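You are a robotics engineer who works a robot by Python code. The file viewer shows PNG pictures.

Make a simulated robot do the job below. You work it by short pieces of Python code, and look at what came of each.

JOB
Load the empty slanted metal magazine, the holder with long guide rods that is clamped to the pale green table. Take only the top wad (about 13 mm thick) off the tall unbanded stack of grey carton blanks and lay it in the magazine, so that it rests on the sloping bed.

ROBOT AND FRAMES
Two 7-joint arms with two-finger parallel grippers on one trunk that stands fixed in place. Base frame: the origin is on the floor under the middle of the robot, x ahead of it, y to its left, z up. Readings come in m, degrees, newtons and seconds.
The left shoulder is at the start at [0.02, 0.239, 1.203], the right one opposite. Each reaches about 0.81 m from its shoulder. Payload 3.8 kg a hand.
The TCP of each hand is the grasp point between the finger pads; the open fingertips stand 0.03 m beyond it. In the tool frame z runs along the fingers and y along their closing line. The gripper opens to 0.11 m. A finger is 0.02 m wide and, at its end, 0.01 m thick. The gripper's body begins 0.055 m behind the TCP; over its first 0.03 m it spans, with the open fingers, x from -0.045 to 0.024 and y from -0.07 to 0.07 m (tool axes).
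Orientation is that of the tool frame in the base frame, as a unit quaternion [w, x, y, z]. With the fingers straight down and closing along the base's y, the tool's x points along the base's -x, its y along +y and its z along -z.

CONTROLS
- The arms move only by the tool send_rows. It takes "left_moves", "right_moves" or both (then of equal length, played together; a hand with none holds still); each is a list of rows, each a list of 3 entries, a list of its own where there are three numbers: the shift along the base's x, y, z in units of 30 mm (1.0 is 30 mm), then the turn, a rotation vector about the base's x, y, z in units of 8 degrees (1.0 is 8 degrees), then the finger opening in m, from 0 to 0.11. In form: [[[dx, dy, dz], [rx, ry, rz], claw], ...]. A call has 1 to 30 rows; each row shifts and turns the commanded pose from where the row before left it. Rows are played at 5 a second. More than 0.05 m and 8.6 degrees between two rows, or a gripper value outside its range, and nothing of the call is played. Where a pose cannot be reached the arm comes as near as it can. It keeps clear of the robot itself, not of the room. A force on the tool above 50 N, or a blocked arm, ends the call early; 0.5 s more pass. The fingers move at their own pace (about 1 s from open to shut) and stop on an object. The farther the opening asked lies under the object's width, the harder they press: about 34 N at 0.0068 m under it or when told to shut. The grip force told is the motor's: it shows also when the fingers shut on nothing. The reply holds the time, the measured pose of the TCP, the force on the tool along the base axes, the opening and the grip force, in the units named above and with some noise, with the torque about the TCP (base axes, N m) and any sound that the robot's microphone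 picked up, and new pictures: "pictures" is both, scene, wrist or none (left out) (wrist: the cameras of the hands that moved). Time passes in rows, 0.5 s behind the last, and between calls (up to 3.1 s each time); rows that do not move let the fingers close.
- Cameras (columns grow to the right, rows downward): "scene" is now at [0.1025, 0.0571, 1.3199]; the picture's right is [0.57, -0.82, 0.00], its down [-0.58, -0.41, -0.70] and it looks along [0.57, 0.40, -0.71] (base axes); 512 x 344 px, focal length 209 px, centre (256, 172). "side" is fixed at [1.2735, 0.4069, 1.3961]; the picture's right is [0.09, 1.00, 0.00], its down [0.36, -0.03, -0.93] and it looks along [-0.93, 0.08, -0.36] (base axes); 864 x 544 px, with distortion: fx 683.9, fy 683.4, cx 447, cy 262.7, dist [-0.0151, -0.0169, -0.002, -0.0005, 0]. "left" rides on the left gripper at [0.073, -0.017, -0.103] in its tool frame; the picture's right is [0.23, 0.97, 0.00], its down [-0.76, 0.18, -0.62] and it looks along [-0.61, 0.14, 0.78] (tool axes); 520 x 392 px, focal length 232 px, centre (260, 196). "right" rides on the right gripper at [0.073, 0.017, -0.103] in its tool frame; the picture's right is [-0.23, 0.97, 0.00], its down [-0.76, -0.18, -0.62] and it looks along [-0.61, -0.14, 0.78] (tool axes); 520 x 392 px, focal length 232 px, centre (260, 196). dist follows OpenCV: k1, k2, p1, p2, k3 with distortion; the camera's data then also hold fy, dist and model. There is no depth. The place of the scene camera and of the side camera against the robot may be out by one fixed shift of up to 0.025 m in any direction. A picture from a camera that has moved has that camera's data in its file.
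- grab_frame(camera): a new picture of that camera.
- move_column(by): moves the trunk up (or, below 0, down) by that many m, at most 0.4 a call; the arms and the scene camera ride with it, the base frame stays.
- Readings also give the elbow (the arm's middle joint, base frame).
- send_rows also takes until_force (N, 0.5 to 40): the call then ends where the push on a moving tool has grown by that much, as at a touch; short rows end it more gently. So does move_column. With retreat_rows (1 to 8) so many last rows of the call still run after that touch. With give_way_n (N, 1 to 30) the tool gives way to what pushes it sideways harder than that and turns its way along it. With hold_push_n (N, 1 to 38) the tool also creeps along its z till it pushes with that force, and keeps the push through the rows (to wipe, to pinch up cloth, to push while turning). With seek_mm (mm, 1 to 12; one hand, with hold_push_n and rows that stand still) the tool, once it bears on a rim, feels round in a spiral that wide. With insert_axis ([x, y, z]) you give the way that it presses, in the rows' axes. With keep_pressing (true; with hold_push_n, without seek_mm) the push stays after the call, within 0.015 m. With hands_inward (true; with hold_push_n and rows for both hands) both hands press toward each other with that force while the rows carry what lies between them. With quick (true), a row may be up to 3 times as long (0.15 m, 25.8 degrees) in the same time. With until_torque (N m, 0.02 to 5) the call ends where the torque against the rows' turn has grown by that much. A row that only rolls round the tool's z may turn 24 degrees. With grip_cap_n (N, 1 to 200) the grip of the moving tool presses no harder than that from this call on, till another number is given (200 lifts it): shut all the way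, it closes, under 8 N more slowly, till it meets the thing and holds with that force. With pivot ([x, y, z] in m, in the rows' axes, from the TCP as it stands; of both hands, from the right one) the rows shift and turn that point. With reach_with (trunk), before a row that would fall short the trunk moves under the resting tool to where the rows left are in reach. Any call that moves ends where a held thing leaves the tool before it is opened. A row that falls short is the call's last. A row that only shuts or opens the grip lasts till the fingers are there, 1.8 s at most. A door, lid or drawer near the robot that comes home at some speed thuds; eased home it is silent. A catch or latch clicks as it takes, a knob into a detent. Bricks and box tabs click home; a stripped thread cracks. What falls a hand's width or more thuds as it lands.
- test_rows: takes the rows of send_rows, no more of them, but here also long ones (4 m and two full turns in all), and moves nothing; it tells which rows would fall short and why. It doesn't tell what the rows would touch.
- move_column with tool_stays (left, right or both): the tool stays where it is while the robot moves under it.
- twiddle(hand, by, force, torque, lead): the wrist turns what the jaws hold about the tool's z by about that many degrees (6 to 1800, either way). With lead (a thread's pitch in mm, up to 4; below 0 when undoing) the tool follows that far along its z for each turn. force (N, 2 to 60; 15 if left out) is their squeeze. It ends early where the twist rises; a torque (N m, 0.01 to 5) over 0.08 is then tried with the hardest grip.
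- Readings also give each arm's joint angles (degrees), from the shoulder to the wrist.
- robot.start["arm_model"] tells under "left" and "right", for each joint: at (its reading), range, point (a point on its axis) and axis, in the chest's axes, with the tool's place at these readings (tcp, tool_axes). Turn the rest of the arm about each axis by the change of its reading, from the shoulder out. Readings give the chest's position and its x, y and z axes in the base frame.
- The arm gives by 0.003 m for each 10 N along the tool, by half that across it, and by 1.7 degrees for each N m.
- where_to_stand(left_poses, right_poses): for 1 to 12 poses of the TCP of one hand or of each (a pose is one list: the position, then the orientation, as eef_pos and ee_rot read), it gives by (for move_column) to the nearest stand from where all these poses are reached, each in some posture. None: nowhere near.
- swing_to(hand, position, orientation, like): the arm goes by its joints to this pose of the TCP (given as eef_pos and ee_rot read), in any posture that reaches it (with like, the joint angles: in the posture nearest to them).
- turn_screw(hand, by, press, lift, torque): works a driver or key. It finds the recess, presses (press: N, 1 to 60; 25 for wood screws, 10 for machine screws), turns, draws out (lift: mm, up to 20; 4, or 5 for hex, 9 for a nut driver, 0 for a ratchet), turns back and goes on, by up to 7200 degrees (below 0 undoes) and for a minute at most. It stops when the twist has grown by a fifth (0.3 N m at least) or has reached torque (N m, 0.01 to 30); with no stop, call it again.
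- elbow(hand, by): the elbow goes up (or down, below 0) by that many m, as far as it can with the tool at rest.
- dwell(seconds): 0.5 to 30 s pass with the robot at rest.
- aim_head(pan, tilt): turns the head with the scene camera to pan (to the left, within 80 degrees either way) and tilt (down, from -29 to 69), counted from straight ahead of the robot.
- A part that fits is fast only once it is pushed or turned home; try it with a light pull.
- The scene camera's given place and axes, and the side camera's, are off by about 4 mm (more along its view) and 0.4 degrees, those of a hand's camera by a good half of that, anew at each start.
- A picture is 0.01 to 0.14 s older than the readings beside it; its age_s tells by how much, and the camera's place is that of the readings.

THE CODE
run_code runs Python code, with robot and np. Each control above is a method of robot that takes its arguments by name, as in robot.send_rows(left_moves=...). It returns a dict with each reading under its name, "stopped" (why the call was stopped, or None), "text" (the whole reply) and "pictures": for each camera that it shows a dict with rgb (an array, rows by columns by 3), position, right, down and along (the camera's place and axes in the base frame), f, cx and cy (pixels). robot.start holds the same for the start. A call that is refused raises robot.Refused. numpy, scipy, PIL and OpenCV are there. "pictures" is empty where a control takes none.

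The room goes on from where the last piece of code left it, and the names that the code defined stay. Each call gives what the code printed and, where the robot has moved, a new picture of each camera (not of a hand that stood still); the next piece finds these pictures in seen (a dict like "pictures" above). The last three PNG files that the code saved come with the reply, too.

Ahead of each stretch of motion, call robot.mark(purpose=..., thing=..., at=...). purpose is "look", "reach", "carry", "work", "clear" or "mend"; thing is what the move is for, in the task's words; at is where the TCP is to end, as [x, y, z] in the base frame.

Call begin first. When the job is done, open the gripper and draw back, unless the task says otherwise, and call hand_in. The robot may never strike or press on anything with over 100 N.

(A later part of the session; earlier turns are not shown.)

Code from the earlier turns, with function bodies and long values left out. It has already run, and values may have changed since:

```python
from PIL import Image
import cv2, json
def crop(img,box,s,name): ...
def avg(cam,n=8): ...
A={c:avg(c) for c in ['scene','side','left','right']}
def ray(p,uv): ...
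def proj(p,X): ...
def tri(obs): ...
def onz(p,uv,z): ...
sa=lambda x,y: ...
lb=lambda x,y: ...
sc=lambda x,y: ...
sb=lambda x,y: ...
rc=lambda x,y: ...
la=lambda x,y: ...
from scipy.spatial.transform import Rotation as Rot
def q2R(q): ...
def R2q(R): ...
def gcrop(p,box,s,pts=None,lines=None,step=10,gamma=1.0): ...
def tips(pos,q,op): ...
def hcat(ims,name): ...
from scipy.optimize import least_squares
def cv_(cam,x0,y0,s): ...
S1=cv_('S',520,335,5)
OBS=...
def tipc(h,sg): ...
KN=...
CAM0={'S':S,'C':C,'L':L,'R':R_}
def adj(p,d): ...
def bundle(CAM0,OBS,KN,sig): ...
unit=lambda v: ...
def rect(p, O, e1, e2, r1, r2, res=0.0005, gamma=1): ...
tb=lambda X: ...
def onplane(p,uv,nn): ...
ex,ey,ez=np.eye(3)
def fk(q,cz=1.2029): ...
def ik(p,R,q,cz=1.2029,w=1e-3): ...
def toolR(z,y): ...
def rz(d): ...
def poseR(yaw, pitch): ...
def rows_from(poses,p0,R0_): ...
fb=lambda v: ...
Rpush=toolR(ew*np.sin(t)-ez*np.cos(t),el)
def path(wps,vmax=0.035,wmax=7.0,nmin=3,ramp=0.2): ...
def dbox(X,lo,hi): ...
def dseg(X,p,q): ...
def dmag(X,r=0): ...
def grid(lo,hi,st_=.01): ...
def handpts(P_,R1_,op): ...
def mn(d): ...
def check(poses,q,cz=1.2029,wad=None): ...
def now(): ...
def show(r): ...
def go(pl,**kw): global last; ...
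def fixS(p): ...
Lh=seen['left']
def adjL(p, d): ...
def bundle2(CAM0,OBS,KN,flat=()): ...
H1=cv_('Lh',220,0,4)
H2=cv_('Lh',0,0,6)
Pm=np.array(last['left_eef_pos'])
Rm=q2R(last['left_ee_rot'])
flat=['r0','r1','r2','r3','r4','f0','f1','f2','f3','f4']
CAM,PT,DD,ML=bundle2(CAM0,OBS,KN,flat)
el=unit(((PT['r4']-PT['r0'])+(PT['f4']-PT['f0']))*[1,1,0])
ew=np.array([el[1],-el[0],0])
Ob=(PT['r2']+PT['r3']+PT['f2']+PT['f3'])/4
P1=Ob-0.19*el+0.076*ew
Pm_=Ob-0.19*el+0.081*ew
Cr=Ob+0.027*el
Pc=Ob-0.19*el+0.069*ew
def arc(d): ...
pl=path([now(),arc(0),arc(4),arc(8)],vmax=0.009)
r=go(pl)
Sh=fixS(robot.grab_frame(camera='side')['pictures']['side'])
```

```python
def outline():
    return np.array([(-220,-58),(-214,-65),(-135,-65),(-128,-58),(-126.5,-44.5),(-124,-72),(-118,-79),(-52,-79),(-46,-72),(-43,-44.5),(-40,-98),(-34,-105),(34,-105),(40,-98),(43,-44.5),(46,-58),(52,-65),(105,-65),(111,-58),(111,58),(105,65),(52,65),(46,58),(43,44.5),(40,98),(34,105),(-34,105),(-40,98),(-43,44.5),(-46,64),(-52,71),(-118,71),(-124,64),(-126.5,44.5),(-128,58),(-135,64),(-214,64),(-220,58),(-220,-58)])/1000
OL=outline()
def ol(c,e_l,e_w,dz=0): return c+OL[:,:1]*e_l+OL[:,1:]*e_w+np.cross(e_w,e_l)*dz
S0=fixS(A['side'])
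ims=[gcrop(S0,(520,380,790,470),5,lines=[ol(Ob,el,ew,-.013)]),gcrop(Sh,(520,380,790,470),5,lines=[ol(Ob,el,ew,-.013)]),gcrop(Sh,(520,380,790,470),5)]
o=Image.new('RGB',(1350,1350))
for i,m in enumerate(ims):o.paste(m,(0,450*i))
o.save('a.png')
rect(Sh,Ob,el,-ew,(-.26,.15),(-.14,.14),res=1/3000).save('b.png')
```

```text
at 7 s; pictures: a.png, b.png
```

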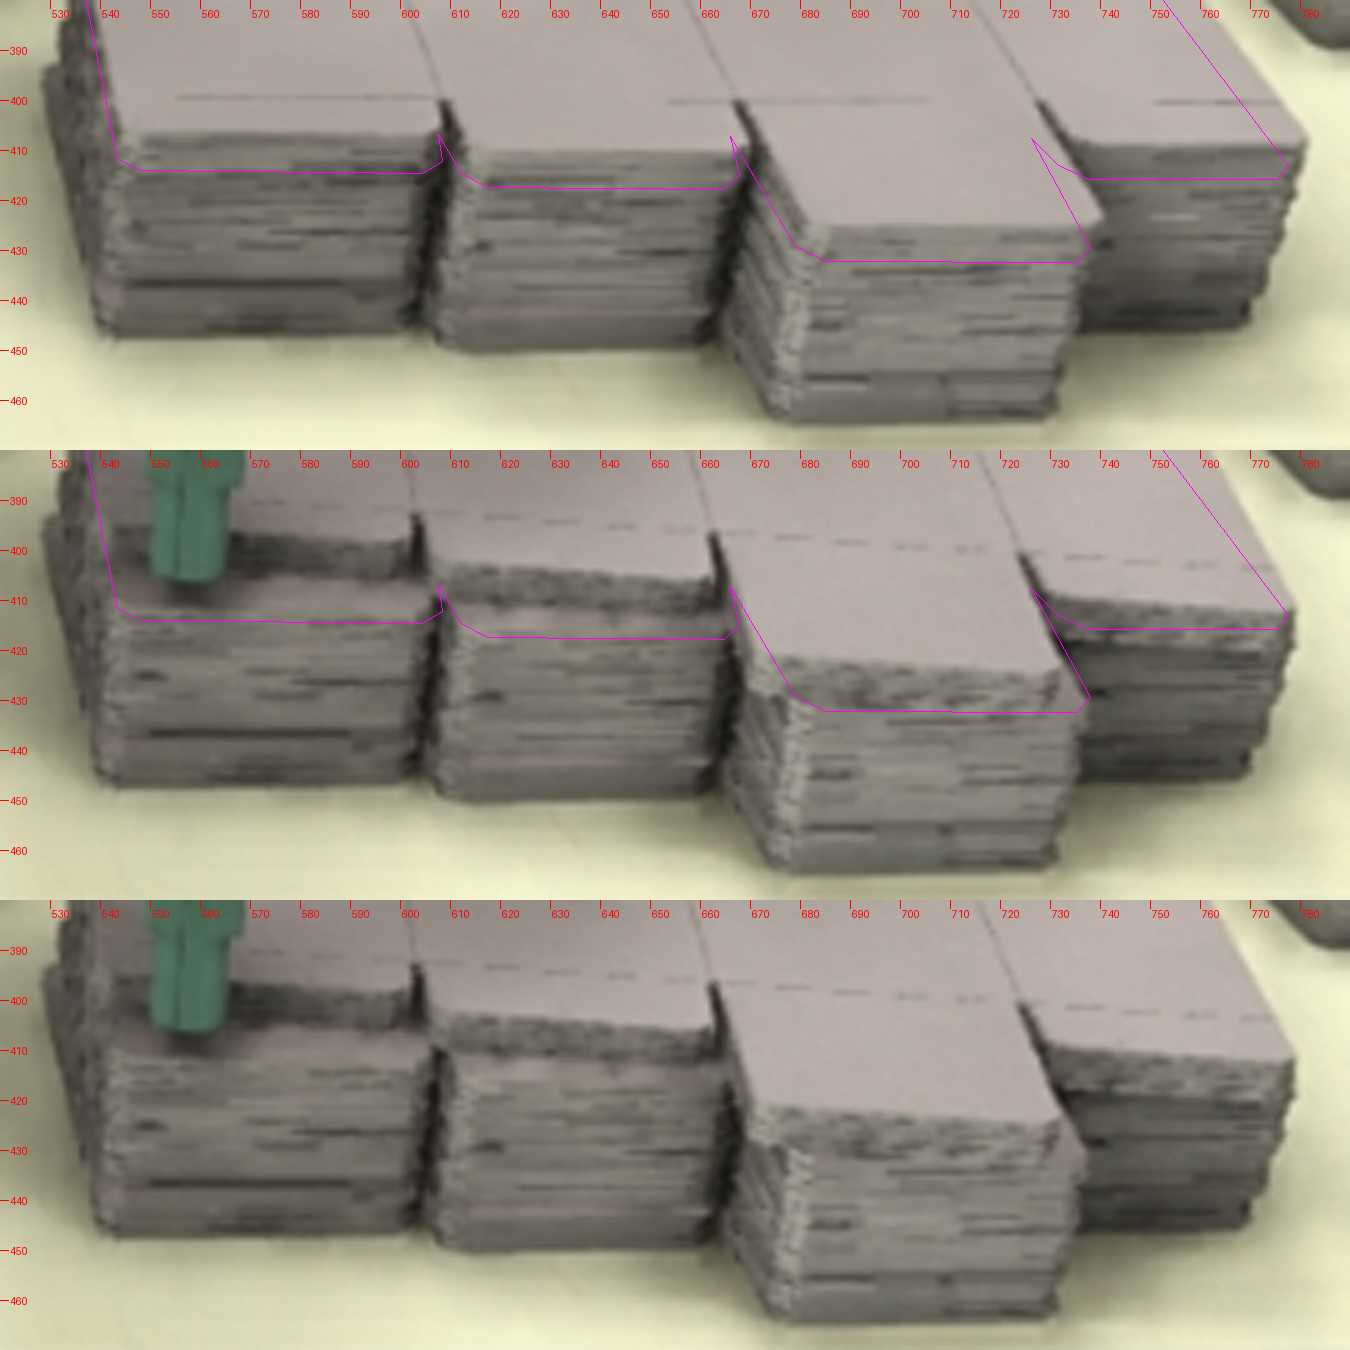

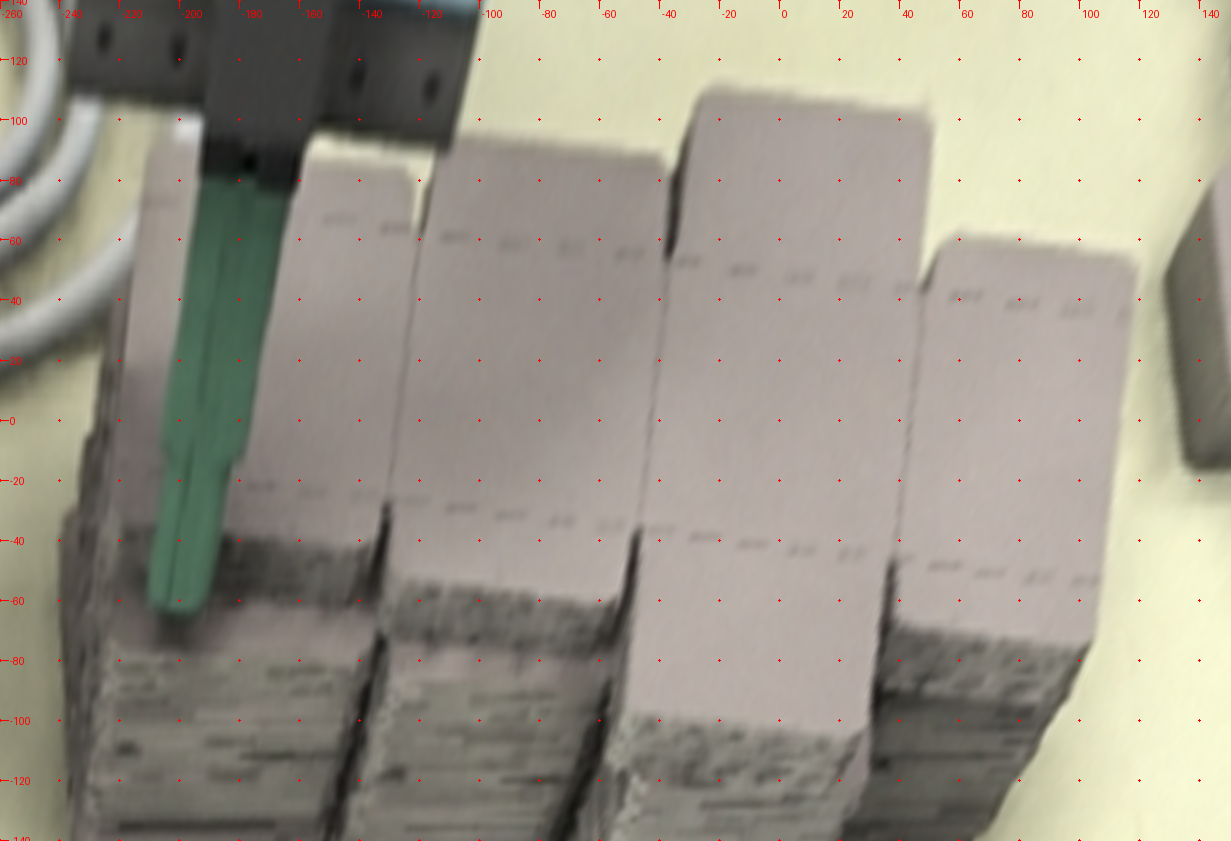

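```python
ims=[gcrop(S0,(530,400,680,440),9,gamma=.8),gcrop(Sh,(530,400,680,440),9,gamma=.8)]
o=Image.new('RGB',(1350,720))
for i,m in enumerate(ims):o.paste(m,(0,360*i))
o.save('a.png')
g0=S0['rgb'].astype(np.float32).mean(2);g1=Sh['rgb'].astype(np.float32).mean(2)
for nm,(x0,x1,y0,y1) in {'p1 w2':(550,600,415,421),'p1 w3':(550,600,423,429),'p1 w4':(550,600,430,436),'p2 w2':(618,660,419,425),'p2 w3':(618,660,426,432),'flap w2':(686,730,434,440),'flap w3':(686,730,441,447),'p4 w2':(742,770,420,424)}.items():
    T=g0[y0:y1,x0:x1];res=cv2.matchTemplate(g1[y0-4:y1+4,x0-4:x1+4],T,cv2.TM_CCOEFF_NORMED);i=np.unravel_index(res.argmax(),res.shape);print(nm,np.array(i)-4,res.max())
gcrop(seen['left'],(200,100,520,240),4,gamma=.8).save('b.png')
```

```text
p1 w2 [1 2] 0.2529165
p1 w3 [0 3] 0.6434387
p1 w4 [0 0] 0.96371585
p2 w2 [4 3] 0.105334766
p2 w3 [0 2] 0.926149
flap w2 [0 4] 0.7900198
flap w3 [0 0] 0.8833846
p4 w2 [-1 -4] 0.64854264
at 7 s; pictures: a.png, b.png
```

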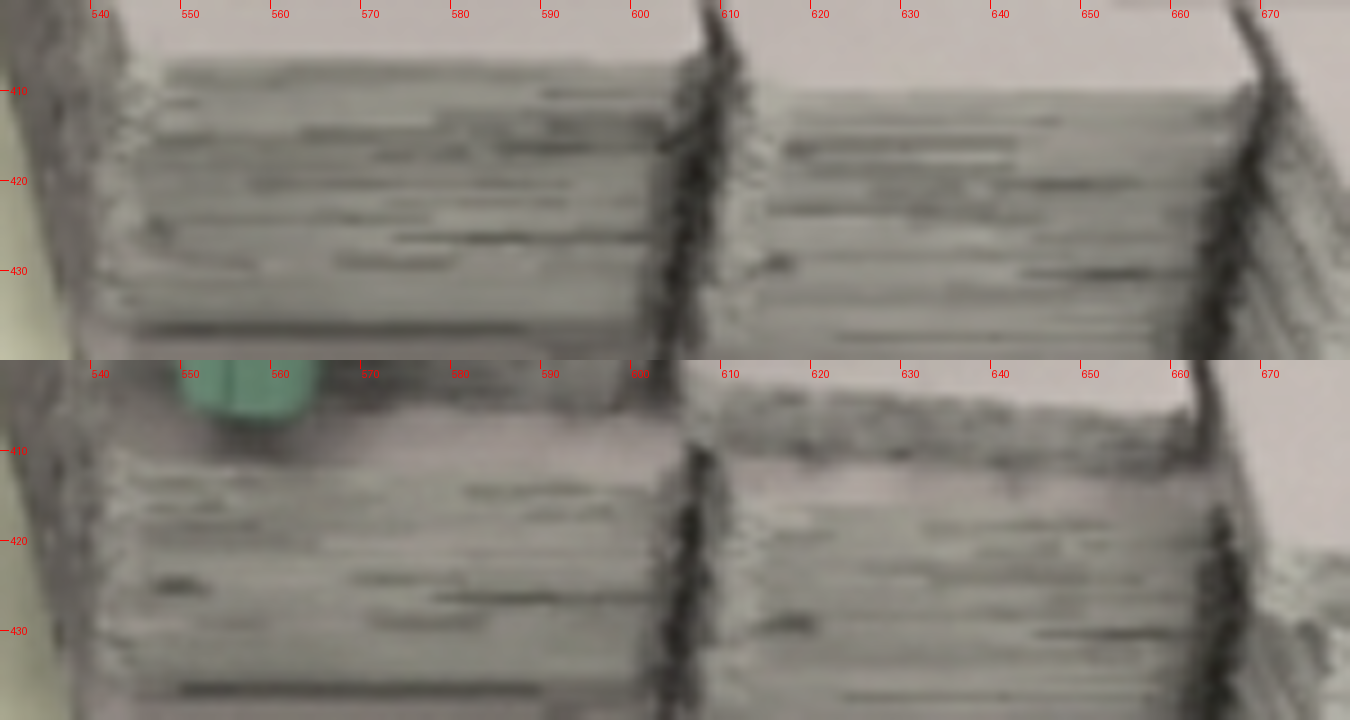

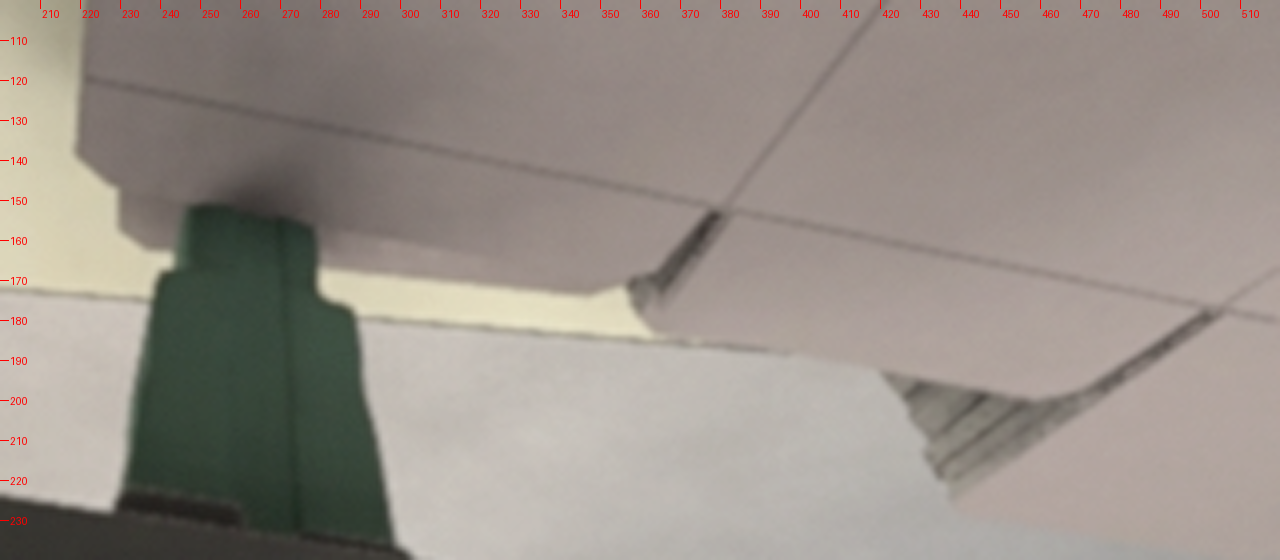

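```python
def arcz(d,z):
    P_,R1_,_=arc(d);P_=P_.copy();P_[2]=z;return (P_,R1_,0)
pl=path([now(),arcz(15,.8892),arcz(22,.8899),arcz(30,.8905)],vmax=0.014)
robot.mark(purpose='work',thing='top wad of carton blanks',at=pl[-1][0].tolist())
r=go(pl)
Sh=fixS(robot.grab_frame(camera='side')['pictures']['side'])
gcrop(Sh,(480,300,800,480),4,lines=[ol(Ob,el,ew,-.013)]).save('a.png')
rect(Sh,Ob,el,-ew,(-.26,.17),(-.14,.2),res=1/3000).save('b.png')
```

```text
stopped None
time_s 8.9
left_eef_pos [0.3439, 0.6437, 0.8901]
left_ee_rot [0.099, 0.306, 0.946, -0.035]
left_wrist_force [0.5, 0.0, 0.8]
left_torque [0.02, 0.04, 0.0]
left_opening 0.0
left_finger_force 26.9
left_joint angles [23.0, 87.0, -43.5, 72.3, 104.6, -62.9, -56.8]
left_elbow [0.0536, 0.5568, 1.1767]
chest position [-0.0006, 0.0001, 1.2029]
["left joints allow a turn about the tool's z of: [110.0, -230.0]"]
err mm [-1.0132 -1.6356 -0.4   ] deg [-0.2924  0.1468  0.2441]
at 9 s; pictures: scene, left, side, a.png, b.png
```

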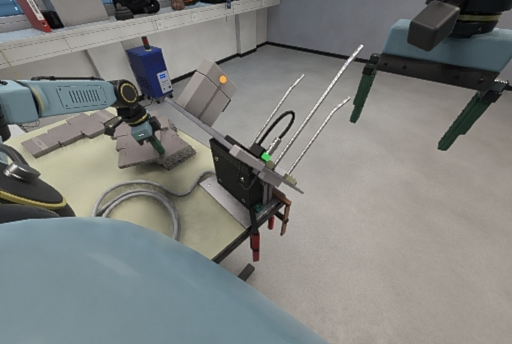

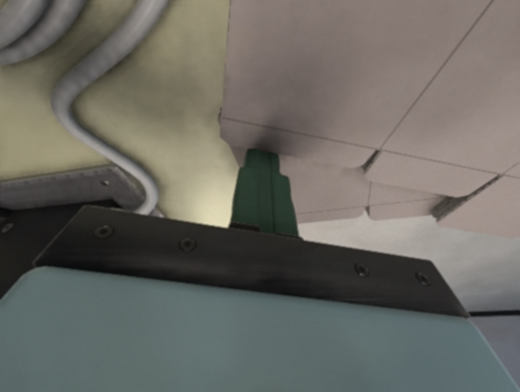

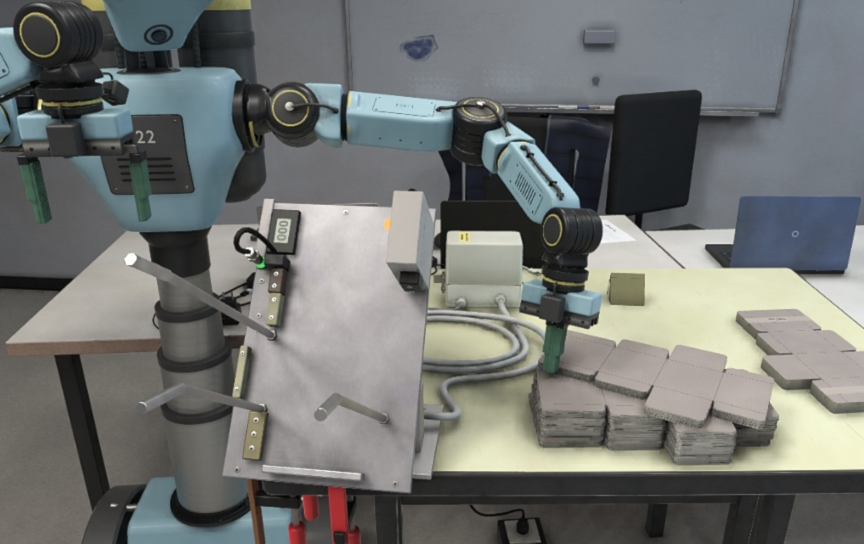

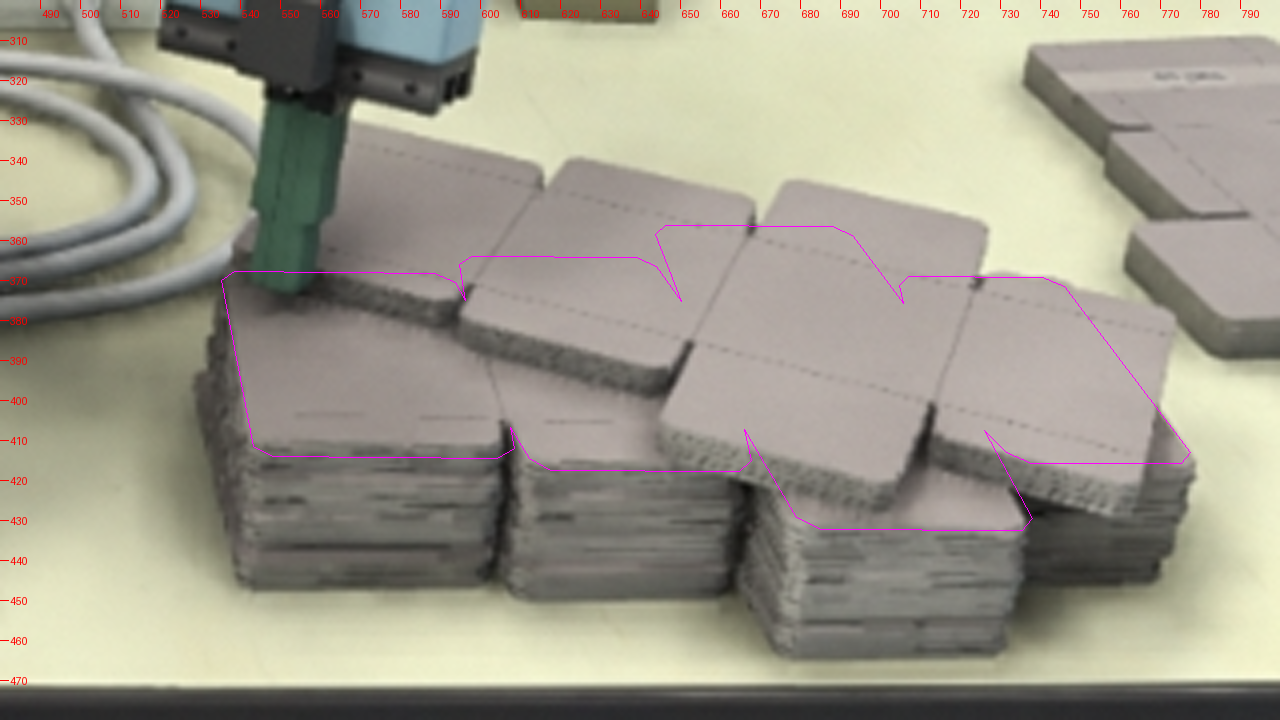

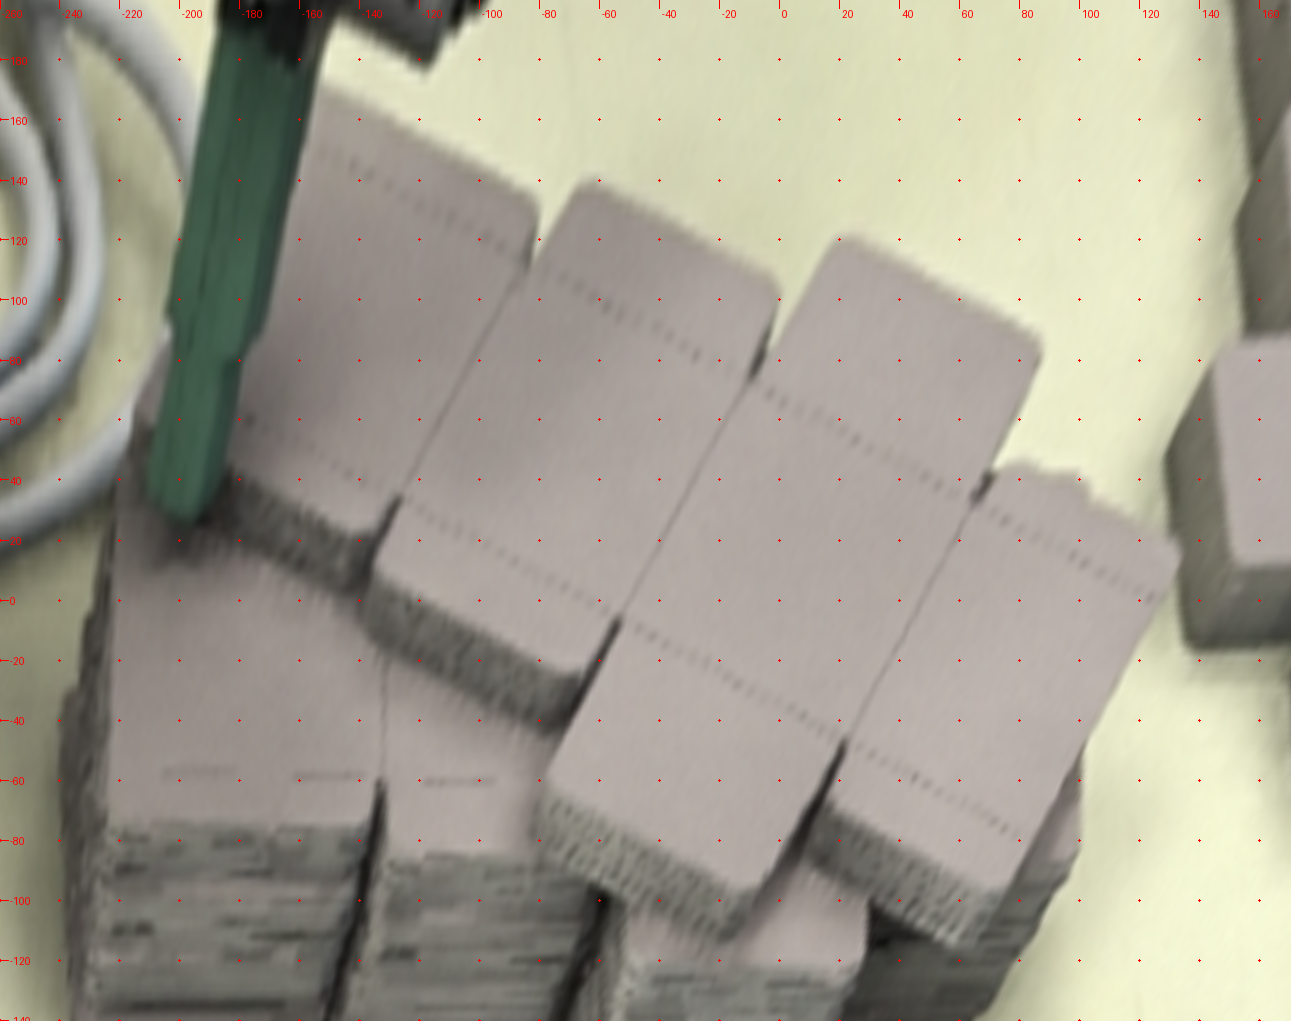

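```python
NOT={'r1':(-126.2,-44.5),'r2':(-42.9,-44.5),'r3':(42.9,-44.5),'f1':(-126.2,44.5),'f2':(-42.9,44.5),'f3':(42.9,44.5),'r0':(-220,-44.5),'f0':(-220,44.5),'r4':(111,-44.5),'f4':(111,44.5)}
NOT={k:np.array([(PT[k]-Ob)@el,(PT[k]-Ob)@ew]) for k in NOT};print(NOT)
m={'f1':(400,496),'f2':(620,618),'f3':(844,738),'r1':(527,268),'r2':(752,380),'r3':(975,503)}
W={k:Ob+(x/3000-.26)*el-(.2-y/3000)*ew for k,(x,y) in m.items()}
def f(x):
    e1=rz(x[2])@el;e2=rz(x[2])@ew;return np.concatenate([(np.r_[x[:2],0]+NOT[k][0]*e1+NOT[k][1]*e2-W[k])[:2] for k in W])
s=least_squares(f,[Ob[0],Ob[1],-28]);print(s.x,s.fun*1000)
Ow=np.r_[s.x[:2],Ob[2]];el2=rz(s.x[2])@el;ew2=rz(s.x[2])@ew;yaw2=np.degrees(np.arctan2(el2[1],el2[0]));print(yaw2)
E=Ow-0.2195*el2-0.002*ew2;print('end',E)
gcrop(adjL(seen['left'],ML),(150,0,520,260),3,lines=[ol(Ow,el2,ew2)]).save('a.png')
def at(d,z): P_=E+d*el2;P_[2]=z;return P_
c0=now()
Rmid=Rot.from_rotvec(0.15*Rot.from_matrix(poseR(yaw2,8)@c0[1].T).as_rotvec()).as_matrix()@c0[1]
wp=[c0,(c0[0]+[0,0,.018]+0.003*ew2,c0[1],0),(c0[0]+[0,0,.042]-0.025*el2-0.008*ew2,Rmid,0.015),(at(-.055,.93)+.02*ew2,poseR(yaw2,42),.075),(at(-.055,.896),poseR(yaw2,8),.105)]
pl=path(wp,vmax=.03,wmax=7)
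WADPTS=np.vstack([grid([-.22,-.065,-.013],[.111,.065,0],.005),grid([-.124,-.079,-.013],[-.046,.071,0],.005),grid([-.04,-.105,-.013],[.04,.105,0],.005)])
from scipy.spatial import cKDTree
tree=cKDTree(np.vstack([Ow+WADPTS@np.stack([el2,ew2,ez])]+[Ob+[0,0,-.013*i]-.008*ew+WADPTS@np.stack([el,ew,ez]) for i in (1,2,3,4)]))
qn=np.radians(last['left_joint angles'])
check(pl,qn)
print([ (round(tree.query(handpts(*p)[0])[0].min(),3),round(tree.query(handpts(*p)[1])[0].min(),3)) for p in pl+[(at(.016,.892),poseR(yaw2,8),.105)]])
print(robot.test_rows(left_moves=rows_from(pl+[(at(.016,.892),poseR(yaw2,8),.105)],*c0[:2]))['text'])
```

```text
{'r1': array([-0.1268, -0.0439]), 'r2': array([-0.0433, -0.0443]), 'r3': array([ 0.0426, -0.0452]), 'f1': array([-0.1267,  0.0458]), 'f2': array([-0.0426,  0.0452]), 'f3': array([0.0433, 0.0443]), 'r0': array([-0.2205, -0.0439]), 'f0': array([-0.2194,  0.0463]), 'r4': array([ 0.1105, -0.0439]), 'f4': array([0.1111, 0.0463])}
[  0.4019   0.8417 -28.8429] [ 0.5022 -0.5549  0.0087  0.175   0.7276  1.0856 -1.9318  0.6253  0.4705
 -1.3504  0.2228  0.0194]
55.03121483420593
end [0.2744 0.663  0.8644]
[0.346 0.645 0.895] q [ 23  87 -43  73 104 -63 -57] e0.000 | fing under 0.185 z0.864 | body under 0.125 z0.944 | arm plate 0.137 
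[0.347 0.644 0.909] q [ 24  88 -43  74 104 -65 -56] e0.000 | fing under 0.183 z0.877 | body plate 0.123 z0.958 | arm plate 0.136 
[0.339 0.637 0.925] q [ 23  96 -46  83 105 -56 -51] e0.000 | fing under 0.171 z0.892 | body plate 0.108 z0.968 | arm plate 0.127 
[0.326 0.63  0.932] q [ 22 103 -51  94 100 -45 -42] e0.000 | fing under 0.156 z0.898 | body under 0.099 z0.967 | arm plate 0.108 
[0.312 0.624 0.932] q [ 21 107 -55 103  87 -37 -28] e0.000 | fing under 0.140 z0.896 | body under 0.085 z0.959 | arm plate 0.091 
[0.298 0.618 0.932] q [ 23 110 -60 110  67 -35 -10] e0.000 | fing under 0.126 z0.892 | body under 0.074 z0.950 | arm plate 0.082 
[0.284 0.613 0.932] q [ 28 111 -67 117  48 -39   7] e0.000 | fing under 0.115 z0.888 | body under 0.068 z0.940 | arm plate 0.080 
[0.272 0.609 0.931] q [ 31 111 -72 122  32 -45  20] e0.000 | fing under 0.111 z0.883 | body under 0.066 z0.930 | arm plate 0.087 
[0.262 0.607 0.93 ] q [ 32 110 -77 126  19 -52  29] e0.000 | fing under 0.111 z0.878 | body under 0.069 z0.920 | arm under 0.088 
[0.257 0.607 0.929] q [ 33 108 -81 128   7 -60  36] e0.000 | fing under 0.116 z0.872 | body under 0.072 z0.908 | arm under 0.082 
[0.252 0.607 0.925] q [ 32 106 -84 128  -3 -67  43] e0.000 | fing under 0.122 z0.864 | body under 0.076 z0.893 | arm under 0.078 
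[0.248 0.609 0.918] q [ 30 102 -88 126 -12 -75  48] e0.000 | fing under 0.131 z0.855 | body under 0.080 z0.876 | arm under 0.077 
[0.245 0.612 0.909] q [ 28  98 -91 123 -20 -82  53] e0.000 | fing under 0.140 z0.845 | body under 0.084 z0.859 | arm under 0.080 
[0.243 0.615 0.902] q [ 27  94 -92 120 -25 -88  56] e0.000 | fing under 0.140 z0.836 | body under 0.088 z0.845 | arm under 0.086 
[0.243 0.617 0.898] q [ 26  92 -93 117 -27 -91  58] e0.000 | fing under 0.140 z0.831 | body under 0.090 z0.837 | arm under 0.090 
[0.243 0.618 0.896] q [ 26  92 -93 116 -28 -92  58] e0.000 | fing under 0.141 z0.828 | body under 0.091 z0.834 | arm under 0.092 
[(np.float64(0.002), np.float64(0.08)), (np.float64(0.013), np.float64(0.093)), (np.float64(0.028), np.float64(0.108)), (np.float64(0.035), np.float64(0.116)), (np.float64(0.036), np.float64(0.118)), (np.float64(0.041), np.float64(0.123)), (np.float64(0.048), np.float64(0.129)), (np.float64(0.055), np.float64(0.134)), (np.float64(0.059), np.float64(0.139)), (np.float64(0.059), np.float64(0.139)), (np.float64(0.055), np.float64(0.135)), (np.float64(0.051), np.float64(0.129)), (np.float64(0.045), np.float64(0.122)), (np.float64(0.039), np.float64(0.115)), (np.float64(0.035), np.float64(0.111)), (np.float64(0.034), np.float64(0.109)), (np.float64(0.01), np.float64(0.04))]
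every row is in reach
at 9 s; pictures: scene, side, a.png
```

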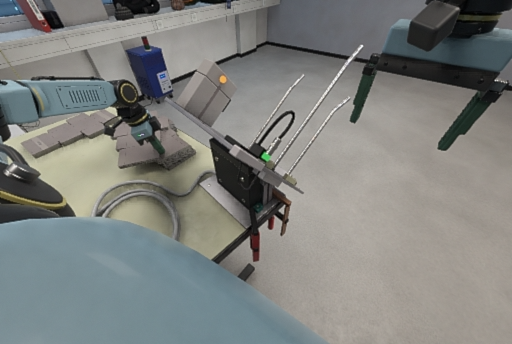

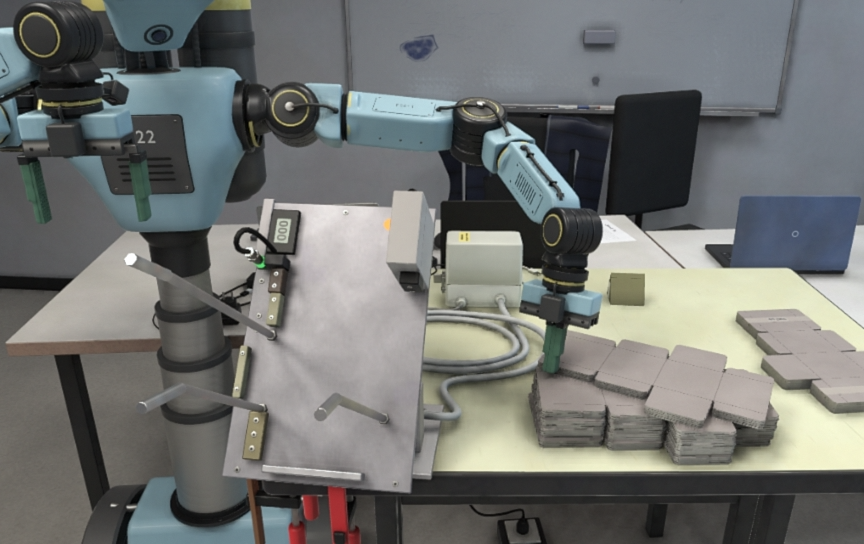

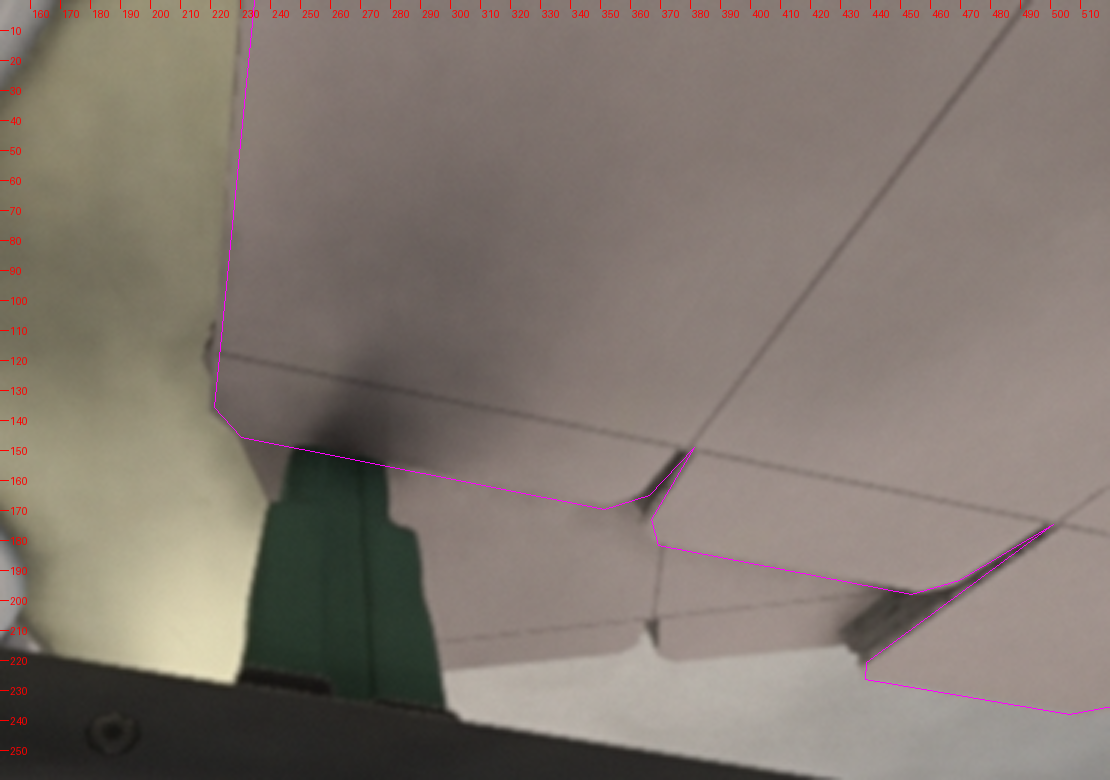

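```python
wp=[c0,(c0[0]+[0,0,.016]+0.002*ew2,c0[1],0),(c0[0]+[0,0,.036]-0.025*el2-0.012*ew2,Rmid,0.015),(at(-.045,.925)+.012*ew2,poseR(yaw2,42),.075),(at(-.048,.895),poseR(yaw2,8),.105)]
pl=path(wp,vmax=.03,wmax=7)
print([round(tree.query(handpts(*p)[0])[0].min(),3) for p in pl])
robot.mark(purpose='reach',thing='top wad of carton blanks',at=at(.016,.892).tolist())
r=go(pl)
```

```text
[np.float64(0.002), np.float64(0.013), np.float64(0.024), np.float64(0.029), np.float64(0.031), np.float64(0.035), np.float64(0.041), np.float64(0.046), np.float64(0.049), np.float64(0.048), np.float64(0.044), np.float64(0.04), np.float64(0.035), np.float64(0.031), np.float64(0.029), np.float64(0.028)]
stopped None
time_s 12.5
left_eef_pos [0.2457, 0.6216, 0.8932]
left_ee_rot [0.199, 0.227, 0.72, 0.624]
left_wrist_force [0.2, 0.7, 0.2]
left_torque [-0.02, 0.0, -0.01]
left_opening 0.1041
left_finger_force 0.0
left_joint angles [20.9, 91.3, -88.2, 115.1, -28.2, -90.3, 58.8]
left_elbow [0.031, 0.5622, 1.1828]
chest position [-0.0005, 0.0002, 1.2029]
["left joints allow a turn about the tool's z of: [230.0, -110.0]"]
err mm [-1.2315 -2.0821 -1.8   ] deg [-0.1992 -0.0889 -0.1916]
at 13 s; pictures: scene, left, side
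```

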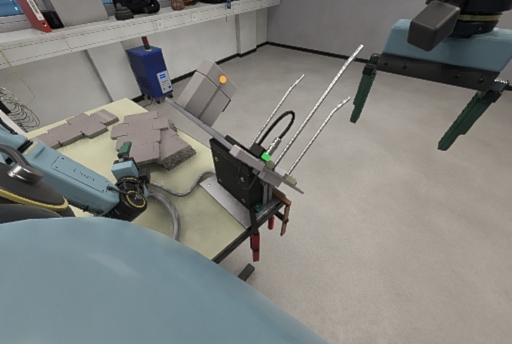

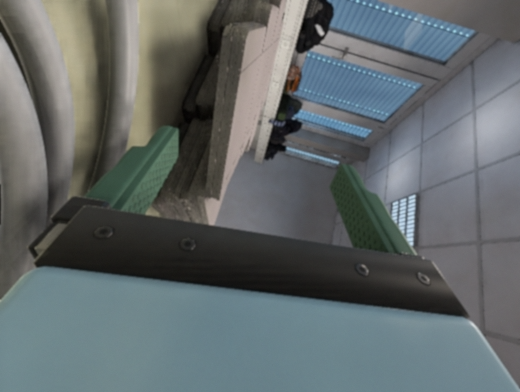

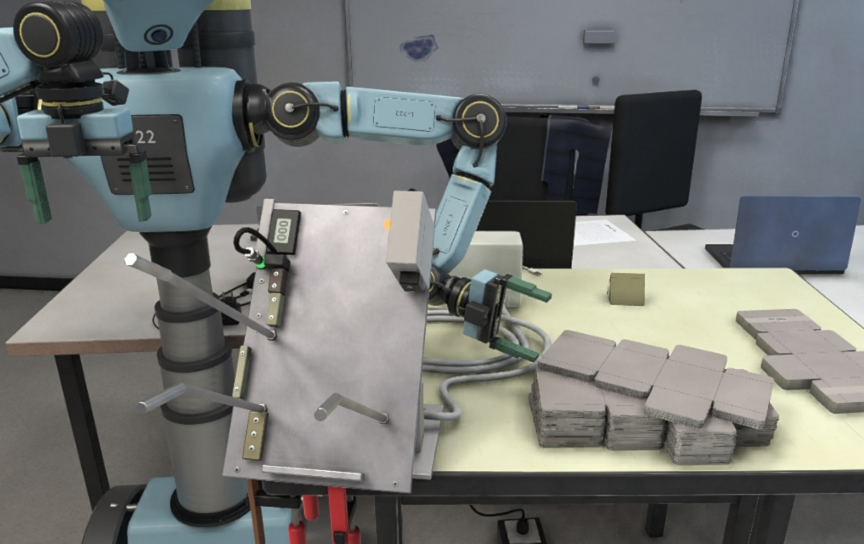

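```python
Lp=adjL(seen['left'],ML);Sh=fixS(seen['side'])
tp=tips(at(.016,.892),R2q(poseR(yaw2,8)),.105)
ims=[gcrop(Lp,(130,0,300,230),4,lines=[ol(Ow,el2,ew2),ol(Ow,el2,ew2,-.013)]+tp,gamma=.75),gcrop(Lp,(130,0,300,230),4,gamma=.6)]
hcat(ims,'a.png')
gcrop(Sh,(450,260,800,470),4,lines=[ol(Ow,el2,ew2)]).save('b.png')
```

```text
at 13 s; pictures: a.png, b.png
```

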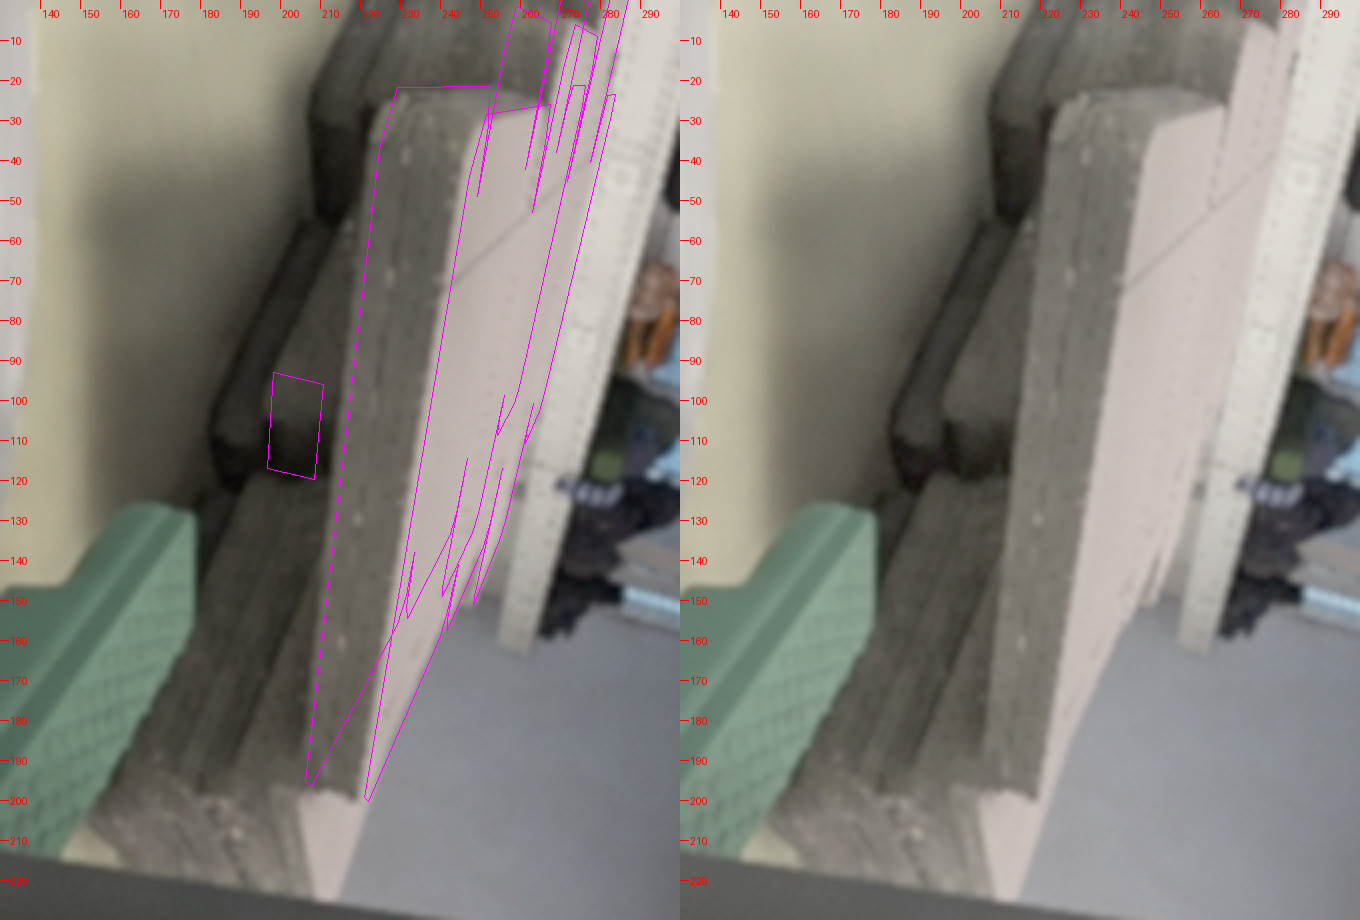

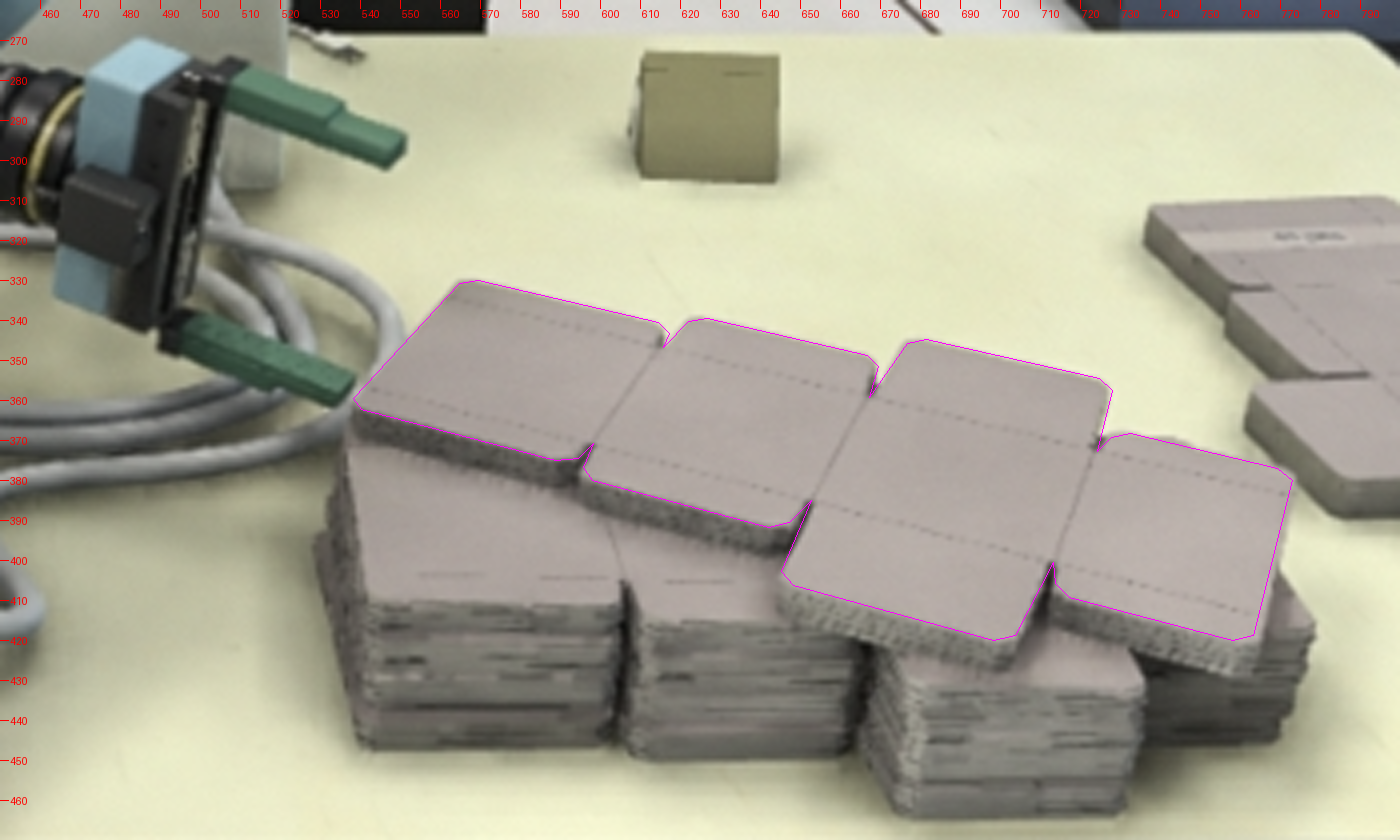

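```python
Rg=poseR(yaw2,8)
pl=path([now(),(at(.017,.8935),Rg,.105)],vmax=.018)
ops=[.092,.075,.058,.042,.028,.016,.0,.0]
zs=np.linspace(.8945,.9035,7).tolist()+[.9035]
pl+=[(at(.018,z),Rg,o) for z,o in zip(zs,ops)]
robot.mark(purpose='reach',thing='top wad of carton blanks',at=pl[-1][0].tolist())
r=go(pl)
Sh=fixS(robot.grab_frame(camera='side')['pictures']['side'])
gcrop(Sh,(450,260,800,470),4).save('b.png')
```

```text
stopped None
time_s 15.7
left_eef_pos [0.2854, 0.6773, 0.901]
left_ee_rot [0.198, 0.226, 0.72, 0.626]
left_wrist_force [-0.2, 1.4, 0.0]
left_torque [0.06, -0.02, 0.05]
left_opening 0.0129
left_finger_force 34.9
left_joint angles [23.7, 91.7, -84.1, 104.9, -25.7, -78.3, 57.8]
left_elbow [0.0295, 0.5629, 1.1865]
chest position [-0.0005, 0.0004, 1.2029]
["left joints allow a turn about the tool's z of: [230.0, -110.0]"]
err mm [ 0.6419 -0.4667 -2.5   ] deg [-0.0307 -0.13    0.0078]
at 16 s; pictures: scene, left, side, b.png
```

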